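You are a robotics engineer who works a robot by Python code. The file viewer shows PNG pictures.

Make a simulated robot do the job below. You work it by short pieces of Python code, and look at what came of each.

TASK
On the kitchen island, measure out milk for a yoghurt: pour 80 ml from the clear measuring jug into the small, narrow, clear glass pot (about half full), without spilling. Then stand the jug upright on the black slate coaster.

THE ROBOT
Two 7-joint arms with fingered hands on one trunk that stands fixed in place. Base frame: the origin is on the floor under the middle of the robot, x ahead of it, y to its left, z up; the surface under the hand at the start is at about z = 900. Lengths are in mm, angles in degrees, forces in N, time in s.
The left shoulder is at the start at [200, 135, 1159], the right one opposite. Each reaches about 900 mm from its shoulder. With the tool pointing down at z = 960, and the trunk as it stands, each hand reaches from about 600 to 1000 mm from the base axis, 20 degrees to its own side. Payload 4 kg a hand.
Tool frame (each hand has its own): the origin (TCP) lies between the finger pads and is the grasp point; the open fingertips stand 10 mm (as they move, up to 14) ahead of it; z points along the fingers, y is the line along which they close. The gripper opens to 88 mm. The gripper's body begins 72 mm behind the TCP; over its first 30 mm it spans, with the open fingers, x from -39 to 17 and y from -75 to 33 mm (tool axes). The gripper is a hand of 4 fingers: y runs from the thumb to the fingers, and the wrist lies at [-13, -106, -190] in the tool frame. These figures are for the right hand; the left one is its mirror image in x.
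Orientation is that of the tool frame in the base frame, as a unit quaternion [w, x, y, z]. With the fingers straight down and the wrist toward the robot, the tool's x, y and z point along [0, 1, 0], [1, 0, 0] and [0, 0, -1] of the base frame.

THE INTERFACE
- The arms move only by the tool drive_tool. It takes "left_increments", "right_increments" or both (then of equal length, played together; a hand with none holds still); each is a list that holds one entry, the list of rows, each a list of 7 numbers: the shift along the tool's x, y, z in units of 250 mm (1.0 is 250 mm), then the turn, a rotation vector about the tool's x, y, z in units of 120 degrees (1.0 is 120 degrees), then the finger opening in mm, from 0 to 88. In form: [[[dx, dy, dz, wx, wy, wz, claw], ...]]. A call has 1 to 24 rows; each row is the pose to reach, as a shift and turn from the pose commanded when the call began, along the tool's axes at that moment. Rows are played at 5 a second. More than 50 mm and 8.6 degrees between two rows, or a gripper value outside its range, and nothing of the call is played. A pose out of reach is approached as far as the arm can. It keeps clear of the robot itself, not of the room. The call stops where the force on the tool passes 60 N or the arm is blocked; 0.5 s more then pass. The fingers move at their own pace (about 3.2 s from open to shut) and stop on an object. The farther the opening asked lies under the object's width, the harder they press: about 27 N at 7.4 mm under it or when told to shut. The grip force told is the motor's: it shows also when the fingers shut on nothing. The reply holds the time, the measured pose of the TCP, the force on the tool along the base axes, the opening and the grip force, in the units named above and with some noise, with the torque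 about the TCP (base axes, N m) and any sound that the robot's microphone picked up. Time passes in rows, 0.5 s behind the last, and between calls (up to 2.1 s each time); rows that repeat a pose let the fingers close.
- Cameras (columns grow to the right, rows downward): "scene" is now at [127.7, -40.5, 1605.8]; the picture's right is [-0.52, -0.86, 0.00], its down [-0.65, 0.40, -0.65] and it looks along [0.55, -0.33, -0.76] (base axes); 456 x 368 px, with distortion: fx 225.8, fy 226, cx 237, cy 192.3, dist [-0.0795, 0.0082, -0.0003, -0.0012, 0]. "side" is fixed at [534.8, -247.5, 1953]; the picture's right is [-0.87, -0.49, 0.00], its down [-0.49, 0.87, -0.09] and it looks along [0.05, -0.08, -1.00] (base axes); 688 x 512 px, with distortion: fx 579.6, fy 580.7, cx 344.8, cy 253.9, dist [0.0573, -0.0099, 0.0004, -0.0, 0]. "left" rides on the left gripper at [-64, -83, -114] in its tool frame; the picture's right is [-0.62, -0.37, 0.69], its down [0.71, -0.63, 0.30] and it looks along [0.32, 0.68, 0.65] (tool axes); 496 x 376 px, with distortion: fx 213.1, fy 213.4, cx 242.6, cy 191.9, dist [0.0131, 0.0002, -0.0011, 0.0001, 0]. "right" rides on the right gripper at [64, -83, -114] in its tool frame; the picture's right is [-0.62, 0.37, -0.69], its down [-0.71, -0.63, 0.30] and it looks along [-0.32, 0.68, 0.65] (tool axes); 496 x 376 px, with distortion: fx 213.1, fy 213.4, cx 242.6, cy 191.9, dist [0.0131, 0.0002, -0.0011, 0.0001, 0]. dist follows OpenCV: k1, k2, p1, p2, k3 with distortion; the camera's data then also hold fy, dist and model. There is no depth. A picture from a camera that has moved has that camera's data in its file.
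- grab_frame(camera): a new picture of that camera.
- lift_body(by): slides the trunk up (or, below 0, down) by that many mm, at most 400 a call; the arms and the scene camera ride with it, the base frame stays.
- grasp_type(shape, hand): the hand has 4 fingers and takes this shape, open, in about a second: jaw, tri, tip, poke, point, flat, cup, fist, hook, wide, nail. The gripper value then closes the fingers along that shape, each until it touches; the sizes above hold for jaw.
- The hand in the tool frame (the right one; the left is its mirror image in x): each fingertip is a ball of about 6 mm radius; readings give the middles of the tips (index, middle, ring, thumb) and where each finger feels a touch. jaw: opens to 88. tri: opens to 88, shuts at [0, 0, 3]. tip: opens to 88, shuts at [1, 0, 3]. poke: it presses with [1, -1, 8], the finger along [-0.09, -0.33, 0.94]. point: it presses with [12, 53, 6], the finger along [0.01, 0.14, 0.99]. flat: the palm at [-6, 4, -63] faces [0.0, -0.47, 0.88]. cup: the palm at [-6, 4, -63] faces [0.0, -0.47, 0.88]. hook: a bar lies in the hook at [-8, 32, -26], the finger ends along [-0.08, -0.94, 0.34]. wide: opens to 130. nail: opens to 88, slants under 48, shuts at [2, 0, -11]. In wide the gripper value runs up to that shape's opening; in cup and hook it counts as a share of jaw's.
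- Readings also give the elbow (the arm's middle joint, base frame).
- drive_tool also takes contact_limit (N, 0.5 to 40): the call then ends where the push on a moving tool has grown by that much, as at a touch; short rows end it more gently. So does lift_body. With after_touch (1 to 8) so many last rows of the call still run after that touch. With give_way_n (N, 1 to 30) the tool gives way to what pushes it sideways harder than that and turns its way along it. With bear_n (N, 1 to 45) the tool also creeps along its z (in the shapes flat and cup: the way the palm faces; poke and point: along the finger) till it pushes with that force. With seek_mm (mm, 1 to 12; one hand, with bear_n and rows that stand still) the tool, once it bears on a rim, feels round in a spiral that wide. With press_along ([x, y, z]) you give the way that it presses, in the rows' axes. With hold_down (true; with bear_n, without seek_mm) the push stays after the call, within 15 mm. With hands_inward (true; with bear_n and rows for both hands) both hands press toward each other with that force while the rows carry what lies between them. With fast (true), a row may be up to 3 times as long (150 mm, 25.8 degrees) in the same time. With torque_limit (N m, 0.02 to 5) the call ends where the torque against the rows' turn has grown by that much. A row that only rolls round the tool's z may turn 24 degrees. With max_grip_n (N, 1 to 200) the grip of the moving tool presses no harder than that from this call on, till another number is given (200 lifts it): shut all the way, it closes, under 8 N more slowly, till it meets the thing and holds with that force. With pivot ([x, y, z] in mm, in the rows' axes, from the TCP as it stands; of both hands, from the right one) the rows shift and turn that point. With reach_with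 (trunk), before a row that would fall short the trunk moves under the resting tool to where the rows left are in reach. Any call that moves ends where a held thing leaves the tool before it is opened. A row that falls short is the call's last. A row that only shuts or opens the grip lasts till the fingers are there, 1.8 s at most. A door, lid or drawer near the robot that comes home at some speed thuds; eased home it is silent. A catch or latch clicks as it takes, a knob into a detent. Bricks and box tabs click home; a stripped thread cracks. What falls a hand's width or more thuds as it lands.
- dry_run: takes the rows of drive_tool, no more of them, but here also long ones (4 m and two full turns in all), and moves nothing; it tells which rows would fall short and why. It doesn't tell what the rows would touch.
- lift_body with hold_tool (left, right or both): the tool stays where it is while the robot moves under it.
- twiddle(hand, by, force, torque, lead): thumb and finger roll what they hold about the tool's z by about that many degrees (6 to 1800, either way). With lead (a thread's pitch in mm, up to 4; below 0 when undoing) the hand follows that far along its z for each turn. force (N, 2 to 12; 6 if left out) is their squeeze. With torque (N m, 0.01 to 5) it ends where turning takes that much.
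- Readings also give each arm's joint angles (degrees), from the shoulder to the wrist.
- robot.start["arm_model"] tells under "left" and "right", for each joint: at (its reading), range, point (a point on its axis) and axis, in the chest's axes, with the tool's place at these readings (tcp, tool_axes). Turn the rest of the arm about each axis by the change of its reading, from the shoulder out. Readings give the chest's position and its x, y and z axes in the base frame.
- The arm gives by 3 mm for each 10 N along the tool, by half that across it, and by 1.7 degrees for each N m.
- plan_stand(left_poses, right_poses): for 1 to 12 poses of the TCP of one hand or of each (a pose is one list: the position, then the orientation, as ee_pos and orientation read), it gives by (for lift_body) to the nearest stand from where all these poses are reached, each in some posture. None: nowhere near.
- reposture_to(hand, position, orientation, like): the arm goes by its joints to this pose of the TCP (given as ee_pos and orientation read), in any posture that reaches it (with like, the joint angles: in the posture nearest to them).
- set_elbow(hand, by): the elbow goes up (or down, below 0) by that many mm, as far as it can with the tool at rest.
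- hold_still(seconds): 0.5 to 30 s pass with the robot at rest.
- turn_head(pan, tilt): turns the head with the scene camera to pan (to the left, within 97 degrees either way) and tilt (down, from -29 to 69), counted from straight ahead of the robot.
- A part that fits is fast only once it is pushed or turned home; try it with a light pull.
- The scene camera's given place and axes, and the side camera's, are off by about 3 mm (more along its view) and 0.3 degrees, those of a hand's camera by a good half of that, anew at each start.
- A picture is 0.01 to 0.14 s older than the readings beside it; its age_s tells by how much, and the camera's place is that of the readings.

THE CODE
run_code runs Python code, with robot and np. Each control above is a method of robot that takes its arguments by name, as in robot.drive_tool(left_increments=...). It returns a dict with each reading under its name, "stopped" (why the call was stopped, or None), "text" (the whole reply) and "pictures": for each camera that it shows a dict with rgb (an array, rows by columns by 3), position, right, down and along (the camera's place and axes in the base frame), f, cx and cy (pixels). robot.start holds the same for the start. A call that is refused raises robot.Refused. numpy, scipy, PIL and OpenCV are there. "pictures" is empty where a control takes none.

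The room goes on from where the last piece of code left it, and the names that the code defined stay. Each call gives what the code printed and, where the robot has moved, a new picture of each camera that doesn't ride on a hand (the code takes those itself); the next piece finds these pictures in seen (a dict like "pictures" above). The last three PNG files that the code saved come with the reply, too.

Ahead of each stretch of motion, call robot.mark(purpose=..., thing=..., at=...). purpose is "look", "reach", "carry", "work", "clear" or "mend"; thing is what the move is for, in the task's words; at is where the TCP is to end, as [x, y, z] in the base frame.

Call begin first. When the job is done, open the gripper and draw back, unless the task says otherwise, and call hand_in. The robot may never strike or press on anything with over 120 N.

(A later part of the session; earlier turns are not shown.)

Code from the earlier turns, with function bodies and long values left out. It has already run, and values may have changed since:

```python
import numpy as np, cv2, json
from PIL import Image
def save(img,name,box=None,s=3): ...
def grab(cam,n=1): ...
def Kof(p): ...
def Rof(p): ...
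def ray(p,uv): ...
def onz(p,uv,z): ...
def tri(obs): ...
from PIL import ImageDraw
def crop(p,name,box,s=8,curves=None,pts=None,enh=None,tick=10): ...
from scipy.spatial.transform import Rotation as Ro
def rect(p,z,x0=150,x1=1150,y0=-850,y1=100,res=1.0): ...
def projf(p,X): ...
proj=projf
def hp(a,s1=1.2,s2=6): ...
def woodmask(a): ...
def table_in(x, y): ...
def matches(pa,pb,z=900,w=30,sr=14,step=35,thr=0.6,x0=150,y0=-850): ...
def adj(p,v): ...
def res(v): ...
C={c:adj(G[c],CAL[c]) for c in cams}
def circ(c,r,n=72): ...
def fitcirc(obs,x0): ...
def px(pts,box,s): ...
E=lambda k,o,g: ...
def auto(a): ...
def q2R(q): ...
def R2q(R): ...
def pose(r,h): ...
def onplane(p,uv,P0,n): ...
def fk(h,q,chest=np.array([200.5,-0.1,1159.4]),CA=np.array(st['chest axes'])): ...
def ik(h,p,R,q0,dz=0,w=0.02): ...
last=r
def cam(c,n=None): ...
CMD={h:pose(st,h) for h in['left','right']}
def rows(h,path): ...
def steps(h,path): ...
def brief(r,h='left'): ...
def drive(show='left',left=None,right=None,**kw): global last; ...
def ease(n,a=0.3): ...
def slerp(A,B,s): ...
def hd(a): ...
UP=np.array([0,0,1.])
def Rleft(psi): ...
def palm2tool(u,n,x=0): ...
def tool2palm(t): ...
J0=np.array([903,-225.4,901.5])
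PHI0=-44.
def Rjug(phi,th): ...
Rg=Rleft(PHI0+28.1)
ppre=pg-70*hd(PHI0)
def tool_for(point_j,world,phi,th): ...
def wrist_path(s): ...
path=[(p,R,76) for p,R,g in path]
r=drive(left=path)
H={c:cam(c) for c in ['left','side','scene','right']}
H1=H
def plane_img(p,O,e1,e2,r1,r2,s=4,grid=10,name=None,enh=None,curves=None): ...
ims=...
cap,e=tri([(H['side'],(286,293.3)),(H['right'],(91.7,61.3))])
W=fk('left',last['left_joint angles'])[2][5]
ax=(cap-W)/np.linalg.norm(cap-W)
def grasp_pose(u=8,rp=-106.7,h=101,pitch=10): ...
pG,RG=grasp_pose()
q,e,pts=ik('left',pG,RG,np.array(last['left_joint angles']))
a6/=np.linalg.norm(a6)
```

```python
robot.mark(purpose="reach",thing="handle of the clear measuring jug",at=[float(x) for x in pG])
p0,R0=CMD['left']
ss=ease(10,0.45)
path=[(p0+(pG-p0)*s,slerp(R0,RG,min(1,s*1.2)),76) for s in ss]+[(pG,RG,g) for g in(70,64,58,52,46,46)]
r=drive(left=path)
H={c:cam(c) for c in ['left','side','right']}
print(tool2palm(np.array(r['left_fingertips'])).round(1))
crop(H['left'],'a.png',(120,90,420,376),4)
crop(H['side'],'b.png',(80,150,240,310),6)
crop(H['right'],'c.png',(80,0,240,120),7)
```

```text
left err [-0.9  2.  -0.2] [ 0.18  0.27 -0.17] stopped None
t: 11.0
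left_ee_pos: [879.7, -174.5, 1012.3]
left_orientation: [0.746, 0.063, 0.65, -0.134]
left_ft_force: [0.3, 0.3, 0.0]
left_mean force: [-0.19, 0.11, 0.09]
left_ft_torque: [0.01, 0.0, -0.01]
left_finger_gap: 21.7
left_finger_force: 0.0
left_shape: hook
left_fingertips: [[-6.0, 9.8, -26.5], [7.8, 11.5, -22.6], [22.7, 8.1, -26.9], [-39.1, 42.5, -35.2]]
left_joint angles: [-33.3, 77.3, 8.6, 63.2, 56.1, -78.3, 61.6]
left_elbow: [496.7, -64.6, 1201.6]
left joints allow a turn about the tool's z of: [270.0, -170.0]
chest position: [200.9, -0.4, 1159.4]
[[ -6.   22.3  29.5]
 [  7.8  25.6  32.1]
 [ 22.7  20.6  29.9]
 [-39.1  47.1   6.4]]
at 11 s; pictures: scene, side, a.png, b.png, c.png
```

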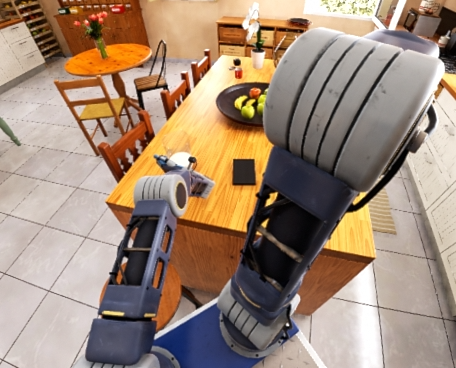

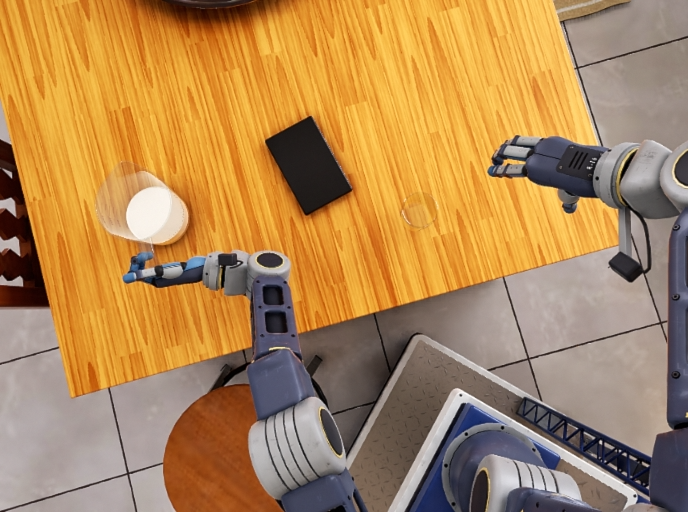

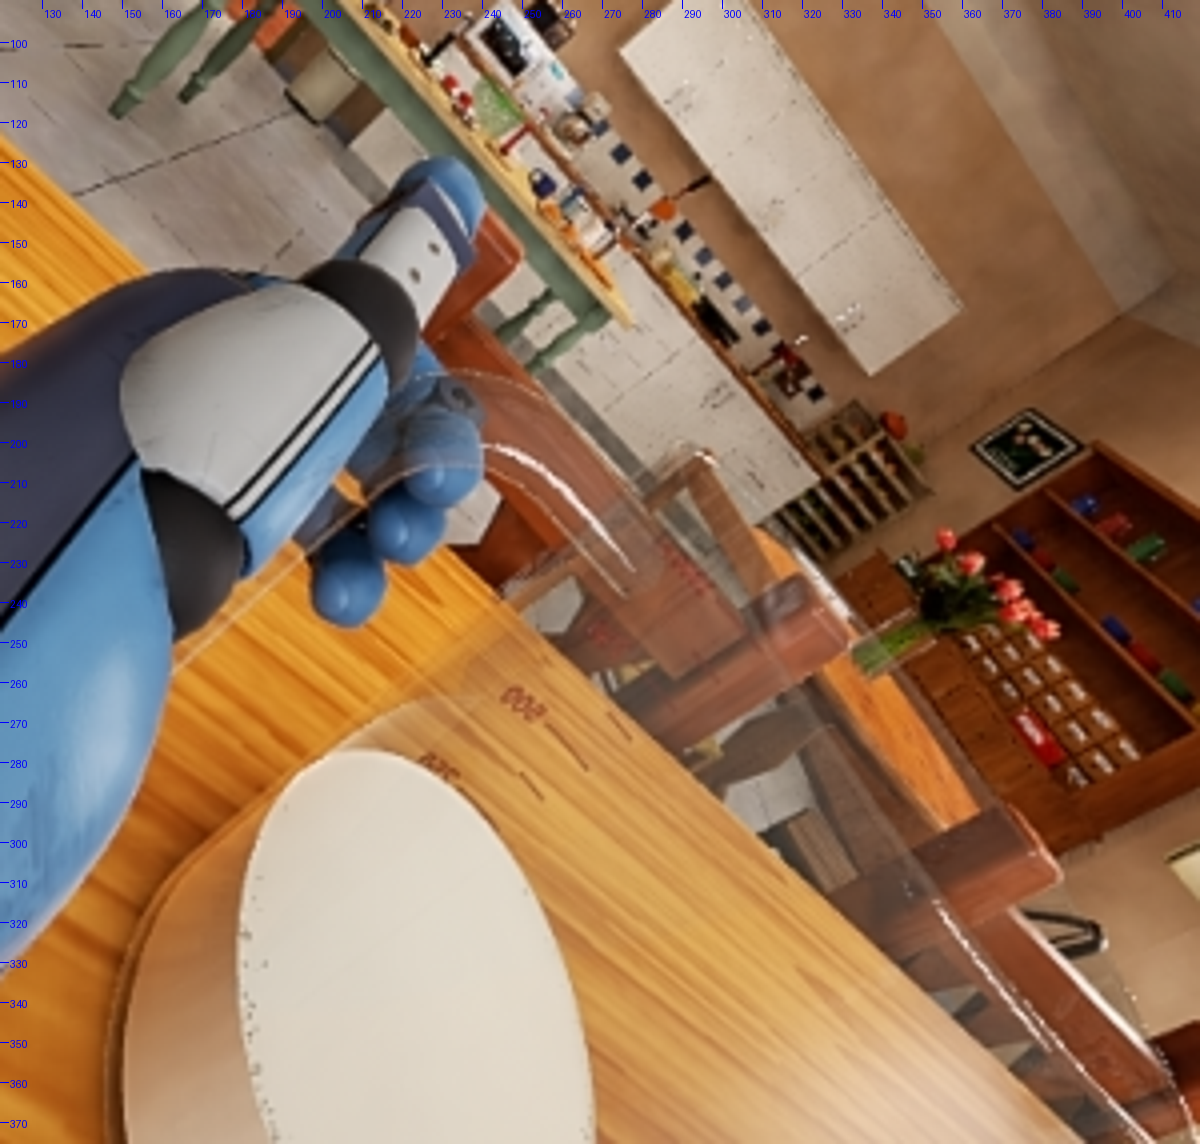

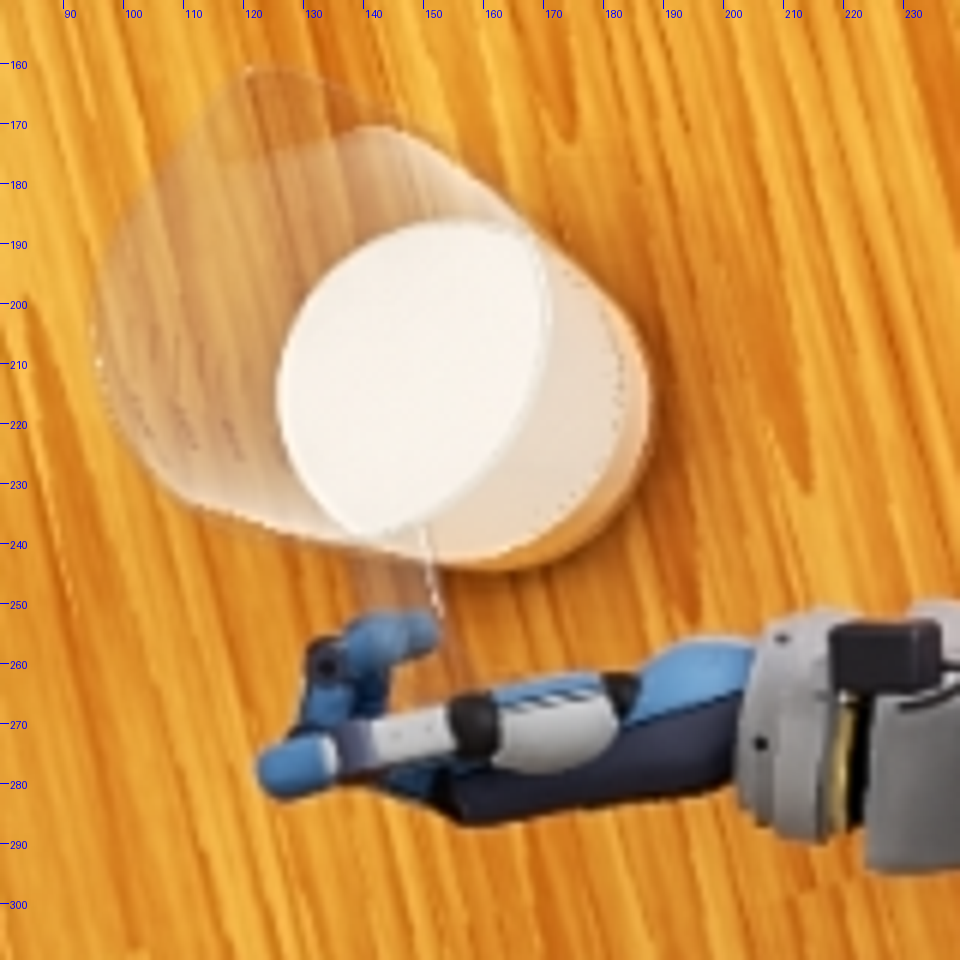

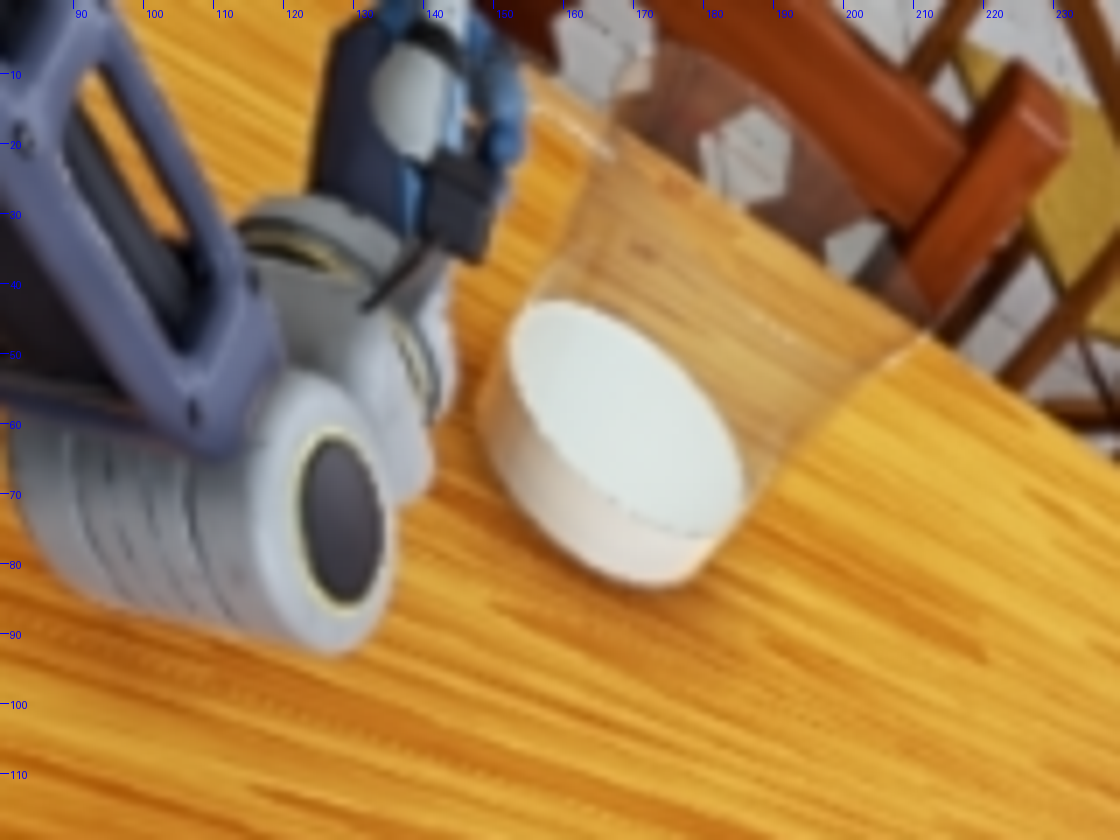

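```python
H2=H
def handle_pts(lat=1.5,w=10.5,t=5.6):
    cl=[(-91.3-(h-32)*3.2/83,h,(-1,0)) for h in np.arange(32,115,8)]+[(-79.5-15*np.cos(a),115+15*np.sin(a),(-np.cos(a),np.sin(a))) for a in np.linspace(0,np.pi/2,5)]+[(r_,130,(0,1)) for r_ in(-72,-64,-57)]
    return np.array([[r_+n[0]*t*np.cos(a),lat+w*np.sin(a),h+n[1]*t*np.cos(a)] for r_,h,n in cl for a in np.linspace(0,2*np.pi,20,endpoint=False)])
def rim_pts(R0=57.,S=16.,Hh=143.,sig=22.,n=120):
    a=np.linspace(-180,180,n,endpoint=False); b=np.exp(-(a/sig)**2); rr=R0+S*b
    return np.c_[rr*np.cos(np.radians(a)),rr*np.sin(np.radians(a)),Hh-2*b]
def jugcurves(o,Rj): return [c@Rj.T+o for c in(handle_pts(),rim_pts(),circ((0,0,0),50))]
pm,Rm=pose(last,'left'); tips=np.array(last['left_fingertips'])@Rm.T+pm
cv=jugcurves(J0,Rjug(PHI0,0))+[np.vstack([circ(t,6,20) for t in tips]),circ((903,-225.4,938.6),50)]
crop(H['side'],'a.png',(110,220,190,300),12,curves=cv)
crop(H['left'],'b.png',(120,130,496,376),3.3,curves=cv)
crop(H1['left'],'c.png',(200,200,496,376),4.2,curves=cv[:3]+cv[4:])
```

```text
at 11 s; pictures: a.png, b.png, c.png
```

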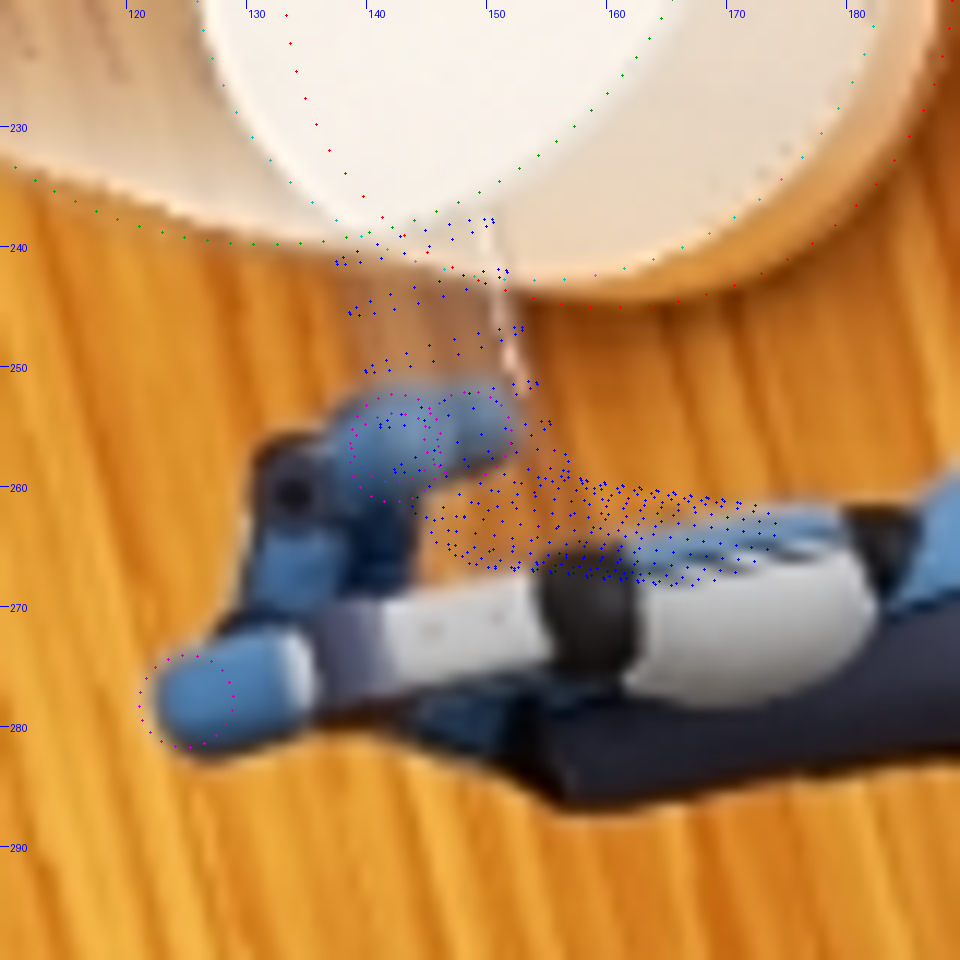

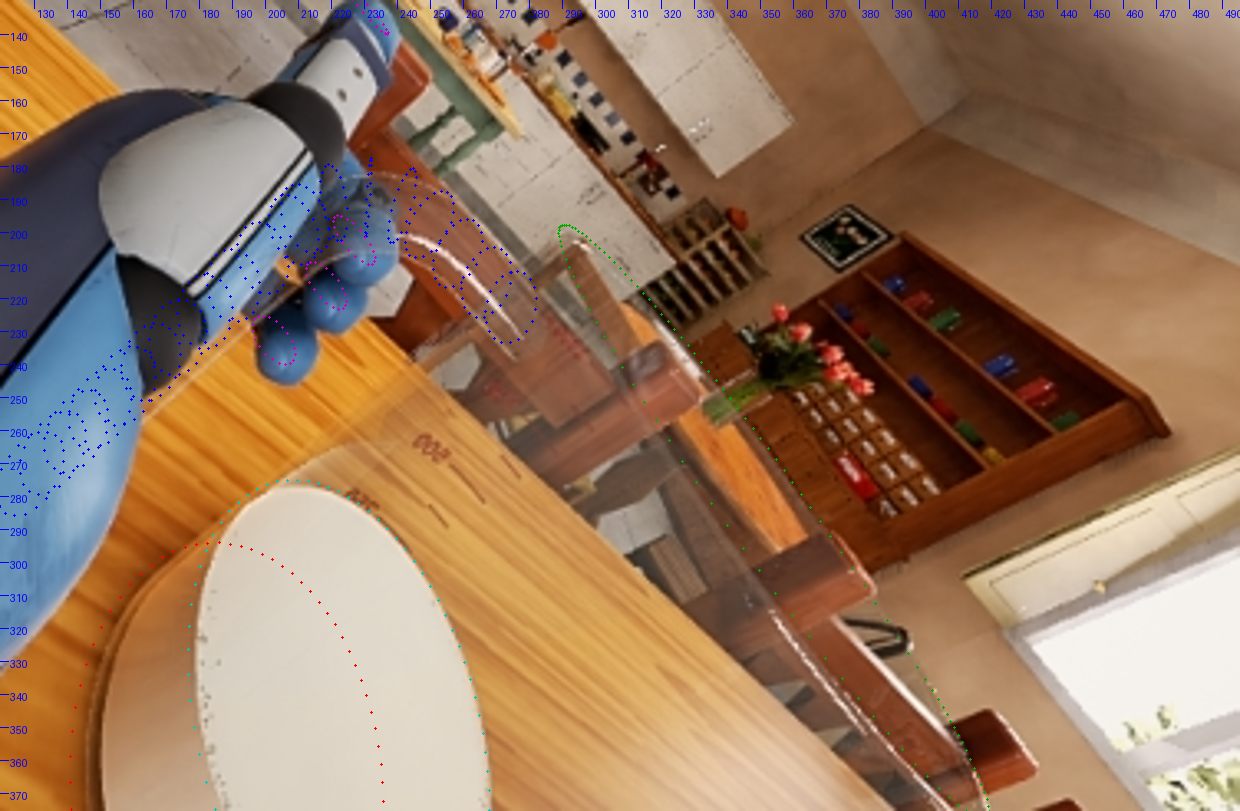

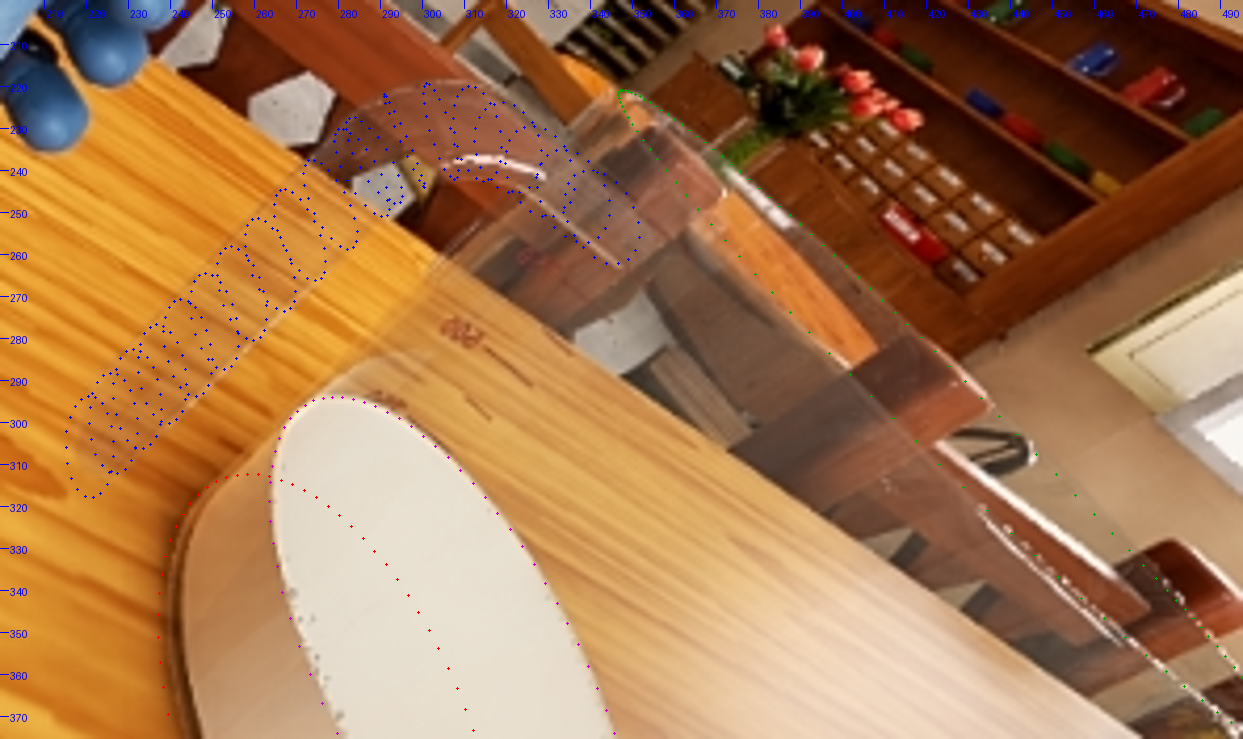

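```python
pG2,RG=grasp_pose(u=16)
robot.mark(purpose="reach",thing="handle of the clear measuring jug",at=[float(x) for x in pG2])
path=[(pG+(pG2-pG)*s,RG,g) for s,g in((.25,46),(.75,43),(1,40))]+[(pG2,RG,g) for g in(30,20,10,0,0,0)]
r=drive(left=path)
H={c:cam(c) for c in ['left','side','right']}; H3=H; S3=r
print(tool2palm(np.array(r['left_fingertips'])).round(1))
cv=jugcurves(J0,Rjug(PHI0,0))[1:]+[circ((903,-225.4,938.6),50)]
crop(H['left'],'a.png',(120,130,496,376),3.3,curves=cv)
crop(H['side'],'b.png',(80,150,240,310),6,curves=cv)
crop(H['right'],'c.png',(80,0,240,120),7,curves=cv)
```

```text
left err [-0.1  0.   1.4] [ 0.34  0.25 -0.16] stopped None
t: 13.9
left_ee_pos: [874.9, -182.2, 1013.9]
left_orientation: [0.746, 0.064, 0.65, -0.133]
left_ft_force: [1.2, -0.5, -0.2]
left_mean force: [0.84, -0.34, 0.25]
left_ft_torque: [0.06, 0.0, -0.01]
left_finger_gap: 7.7
left_finger_force: 11.5
left_shape: hook
left_fingertips: [[-6.3, 3.1, -37.9], [8.1, 3.4, -36.9], [23.1, 1.3, -37.5], [-33.9, 44.8, -35.8]]
left_touch: [[-6.7, 4.6, -42.2], -, [24.5, 22.0, -47.0], -]
left_joint angles: [-33.9, 77.2, 8.8, 63.5, 56.5, -78.9, 61.4]
left_elbow: [495.6, -68.5, 1203.7]
left joints allow a turn about the tool's z of: [260.0, -170.0]
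chest position: [200.9, -0.4, 1159.4]
[[ -6.3  11.   22.6]
 [  8.1  11.8  23.3]
 [ 23.1   9.6  23.8]
 [-33.9  48.8   4.8]]
at 14 s; pictures: scene, side, a.png, b.png, c.png
```

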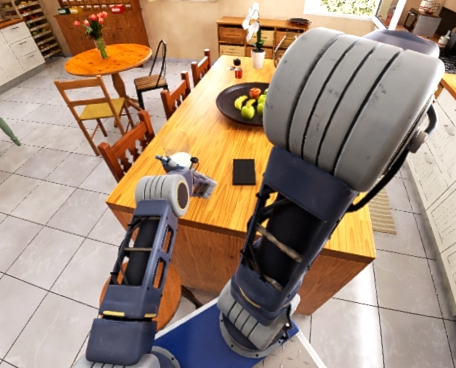

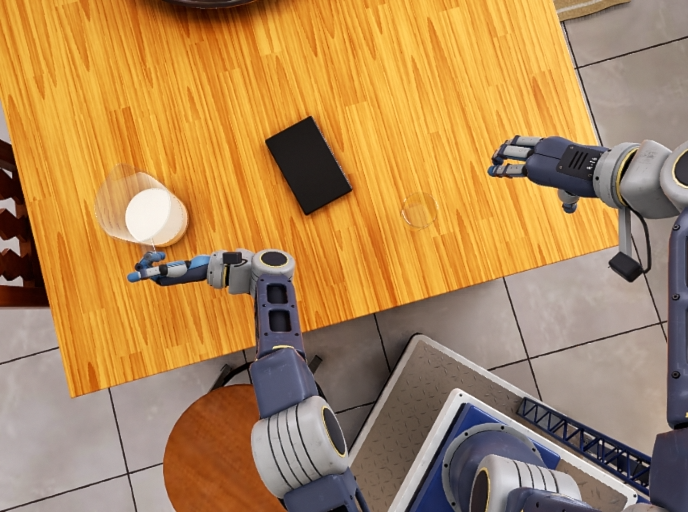

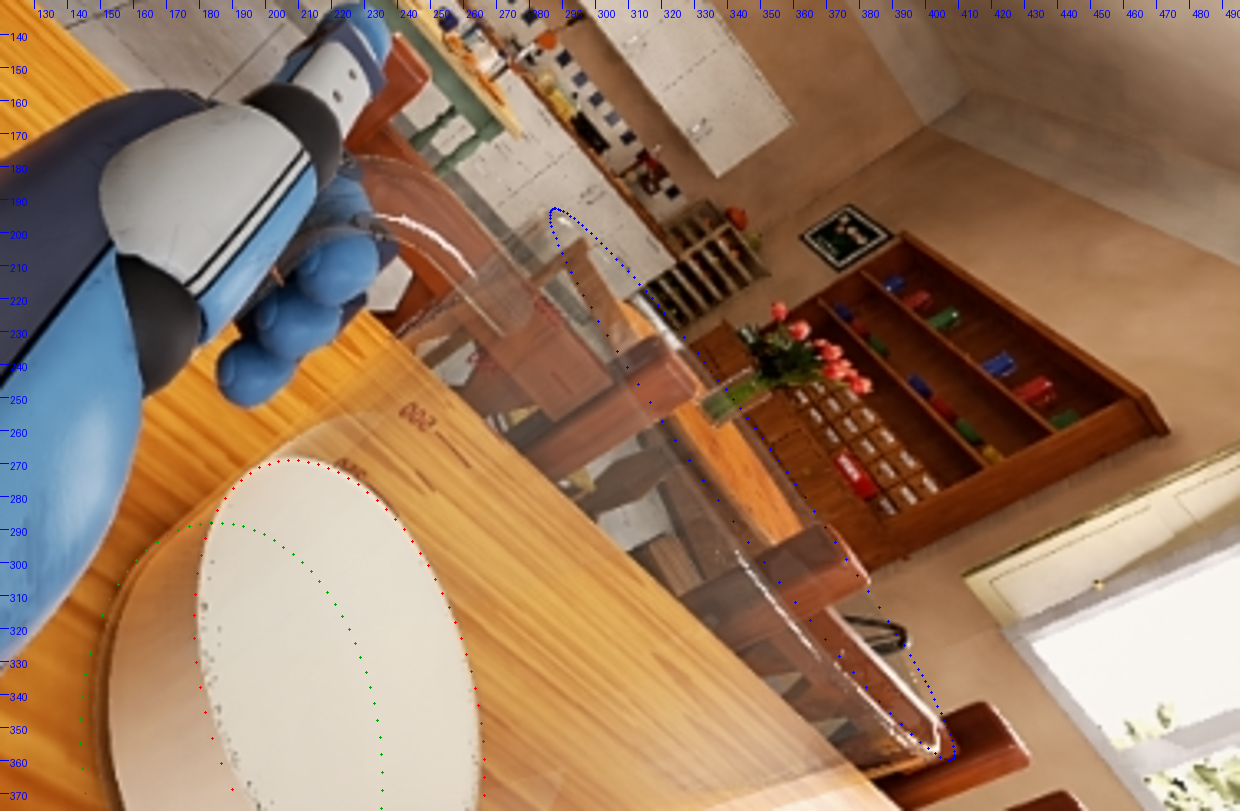

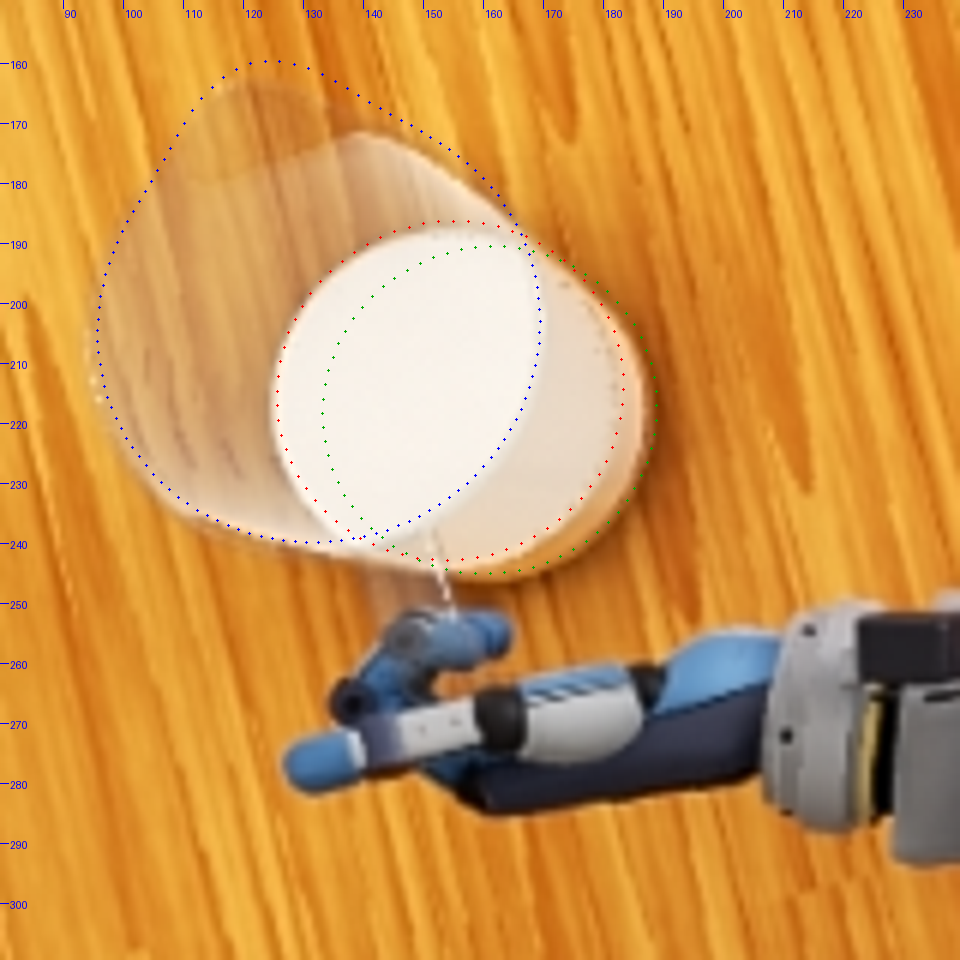

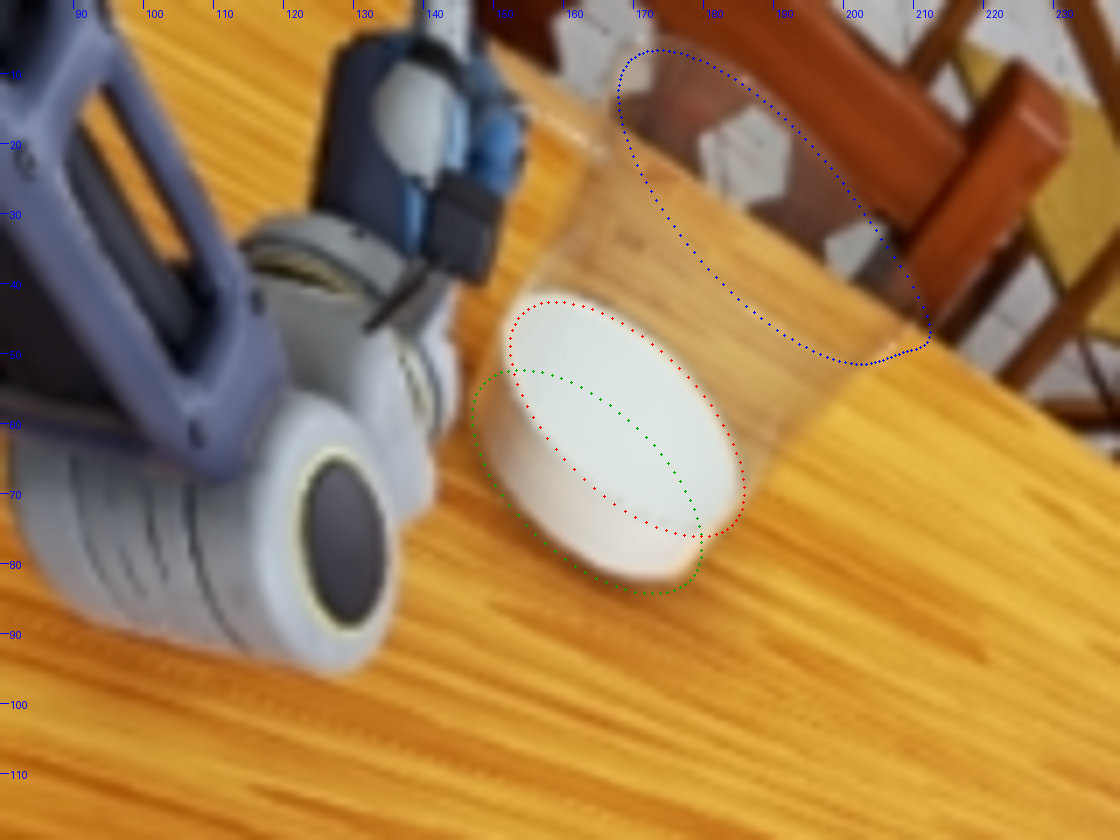

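```python
robot.mark(purpose="carry",thing="clear measuring jug",at=[float(x) for x in pG2+25*UP])
path=[(pG2+25*UP*s,RG,0) for s in ease(8,0.45)]+[(pG2+25*UP,RG,0)]*3
r=drive(left=path)
H={c:cam(c) for c in ['left','side','right']}; H4=H; S4=r
print(tool2palm(np.array(r['left_fingertips'])).round(1))
cv=jugcurves(J0+25*UP,Rjug(PHI0,0))[1:]
crop(H['left'],'a.png',(120,130,496,376),3.3,curves=cv)
crop(H['side'],'b.png',(80,130,240,310),6,curves=cv)
crop(H['right'],'c.png',(80,0,240,120),7,curves=cv)
```

```text
left err [-1.8  0.9  0.6] [ 0.57  0.22 -0.06] stopped None
t: 16.6
left_ee_pos: [873.2, -181.3, 1038.1]
left_orientation: [0.746, 0.065, 0.65, -0.131]
left_ft_force: [0.3, 0.9, -4.0]
left_mean force: [-0.39, 0.09, -4.08]
left_ft_torque: [0.21, 0.0, -0.02]
left_finger_gap: 0.0
left_finger_force: 27.1
left_shape: hook
left_fingertips: [[-5.9, -3.1, -46.8], [8.4, 1.2, -50.4], [22.5, 0.9, -49.7], [-33.7, 43.0, -35.9]]
left_touch: [[-7.8, -0.4, -48.9], [7.9, 3.1, -52.9], [26.3, 18.0, -56.5], [-15.3, -2.0, -57.9]]
left_joint angles: [-33.7, 73.8, 9.0, 66.1, 56.7, -78.9, 60.4]
left_elbow: [493.9, -67.5, 1224.8]
left joints allow a turn about the tool's z of: [260.0, -170.0]
chest position: [201.0, -0.4, 1159.3]
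[[ -5.9   1.4  17.6]
 [  8.4   3.5  12.4]
 [ 22.5   3.5  13.2]
 [-33.7  47.2   5.5]]
at 17 s; pictures: scene, side, a.png, b.png, c.png
```

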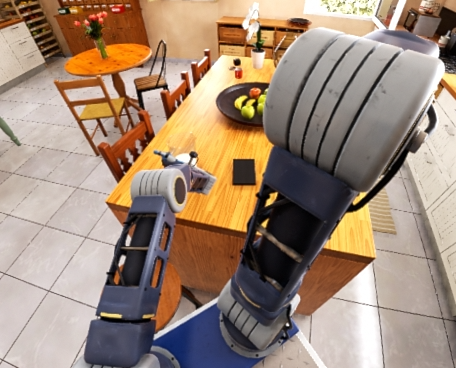

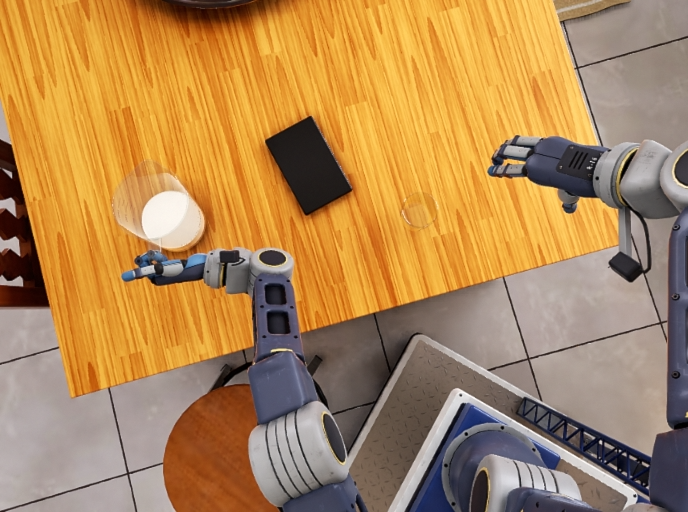

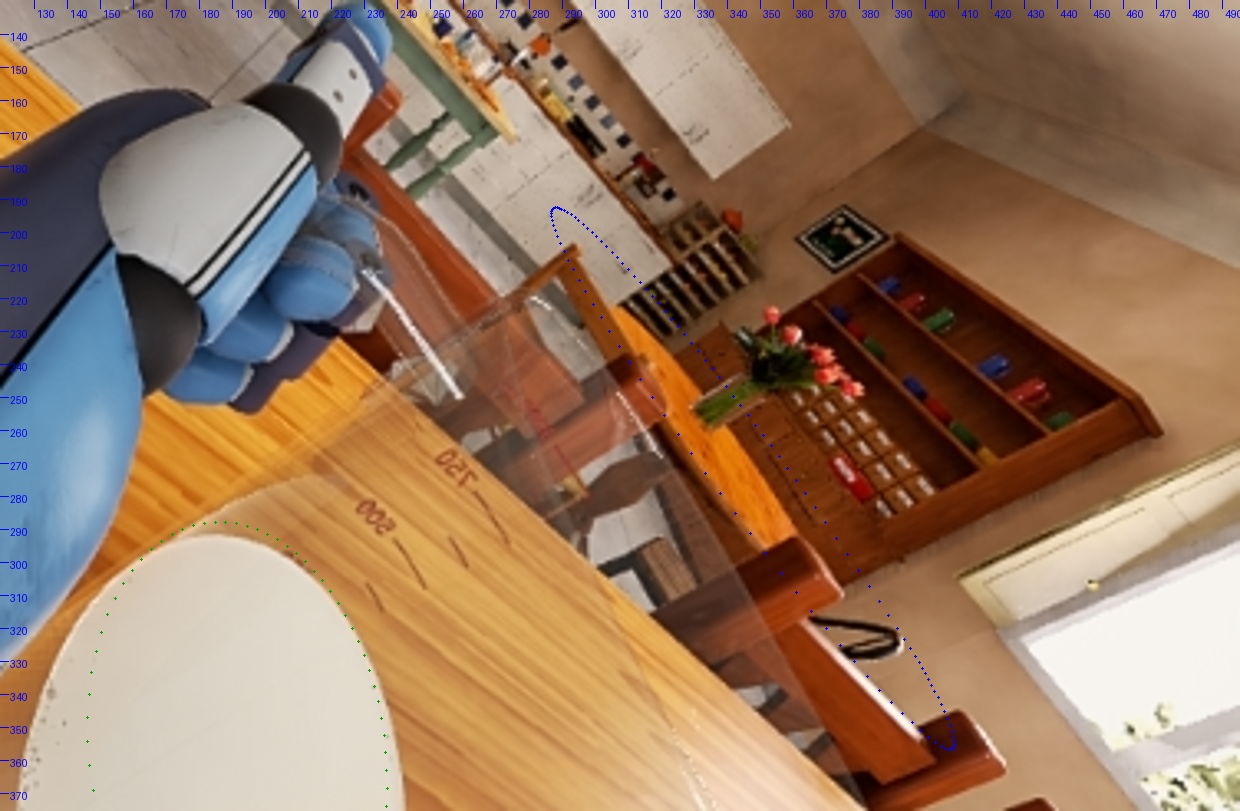

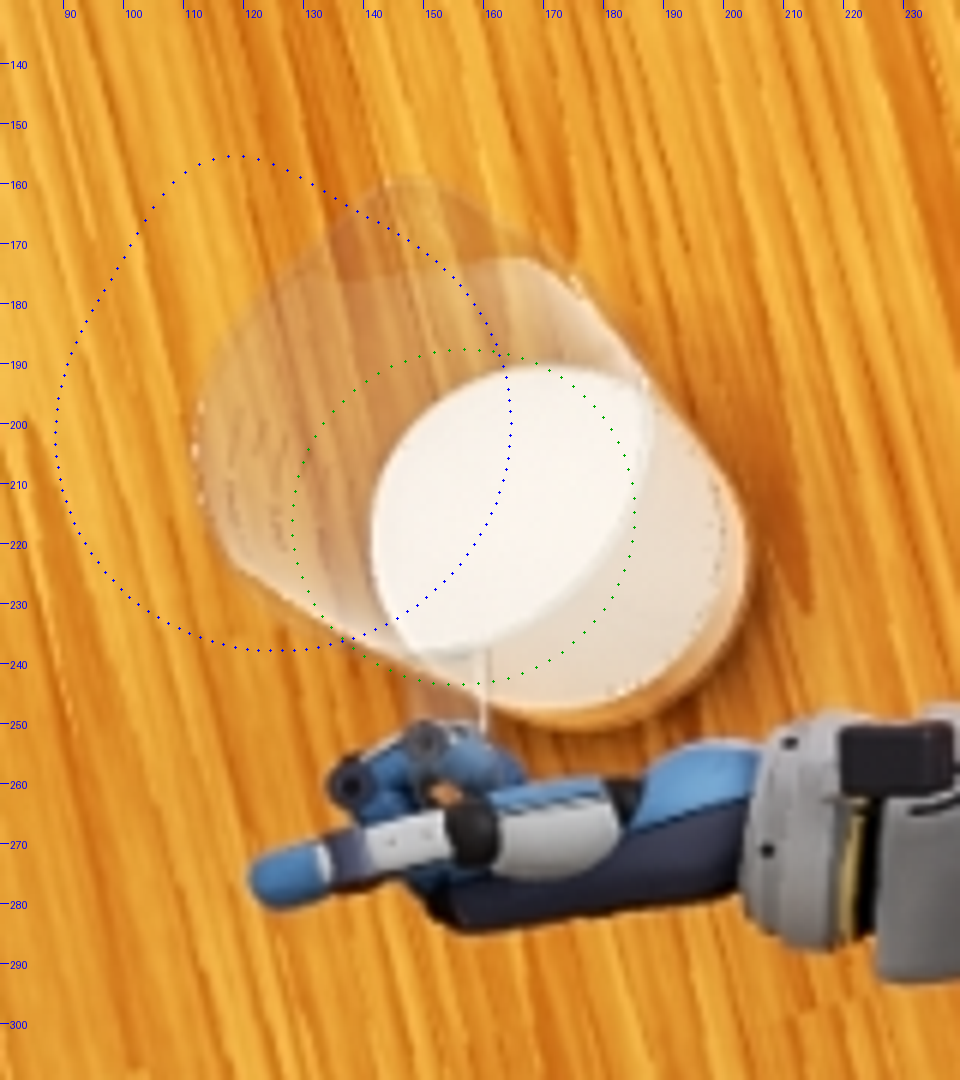

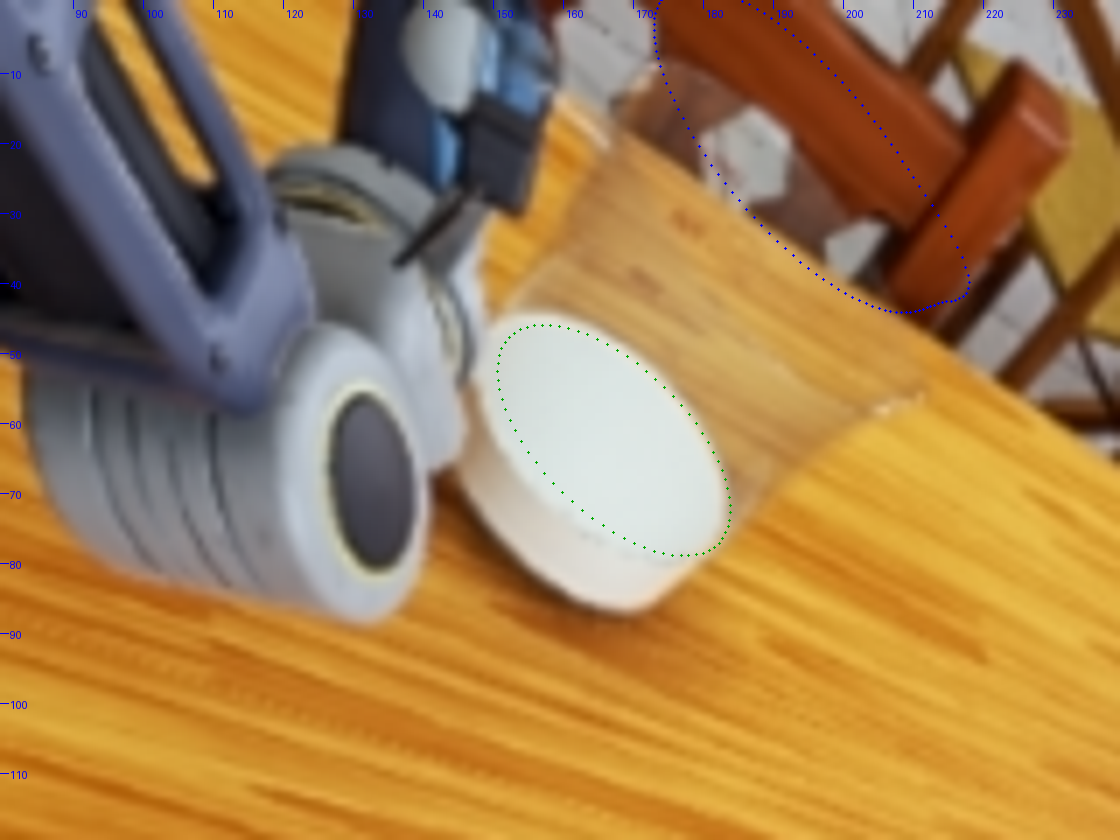

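```python
H={c:cam(c) for c in ['left','side','right']}; H5=H
ims=[crop(p['left'],'t.png',b,6.5) for p,b in((H2,(215,215,305,320)),(H4,(215,215,305,320)),(H5,(215,215,305,320)))]
Image.fromarray(np.hstack([np.array(i) for i in ims])).save('a.png')
def auto2(k=2,o=40):
    def f(a):
        w=a[(a[...,2]<0.45*a[...,0])&(a[...,0]>170)]
        A=np.c_[w[:,1],w[:,1]**2,np.ones(len(w))]; cb=np.linalg.lstsq(A,w[:,2],rcond=None)[0]; cr=np.linalg.lstsq(A,w[:,0],rcond=None)[0]
        F=np.dstack([a[...,1],a[...,1]**2,np.ones(a.shape[:2])]); g=(a[...,2]-F@cb)-(a[...,0]-F@cr)
        return np.dstack([np.clip(o+g*k,0,255)]*3)
    return f
crop(H['side'],'b.png',(100,150,220,270),8,enh=auto2(1.3,40))
crop(H['left'],'c.png',(110,190,400,376),4.5)
```

```text
at 17 s; pictures: a.png, b.png, c.png
```

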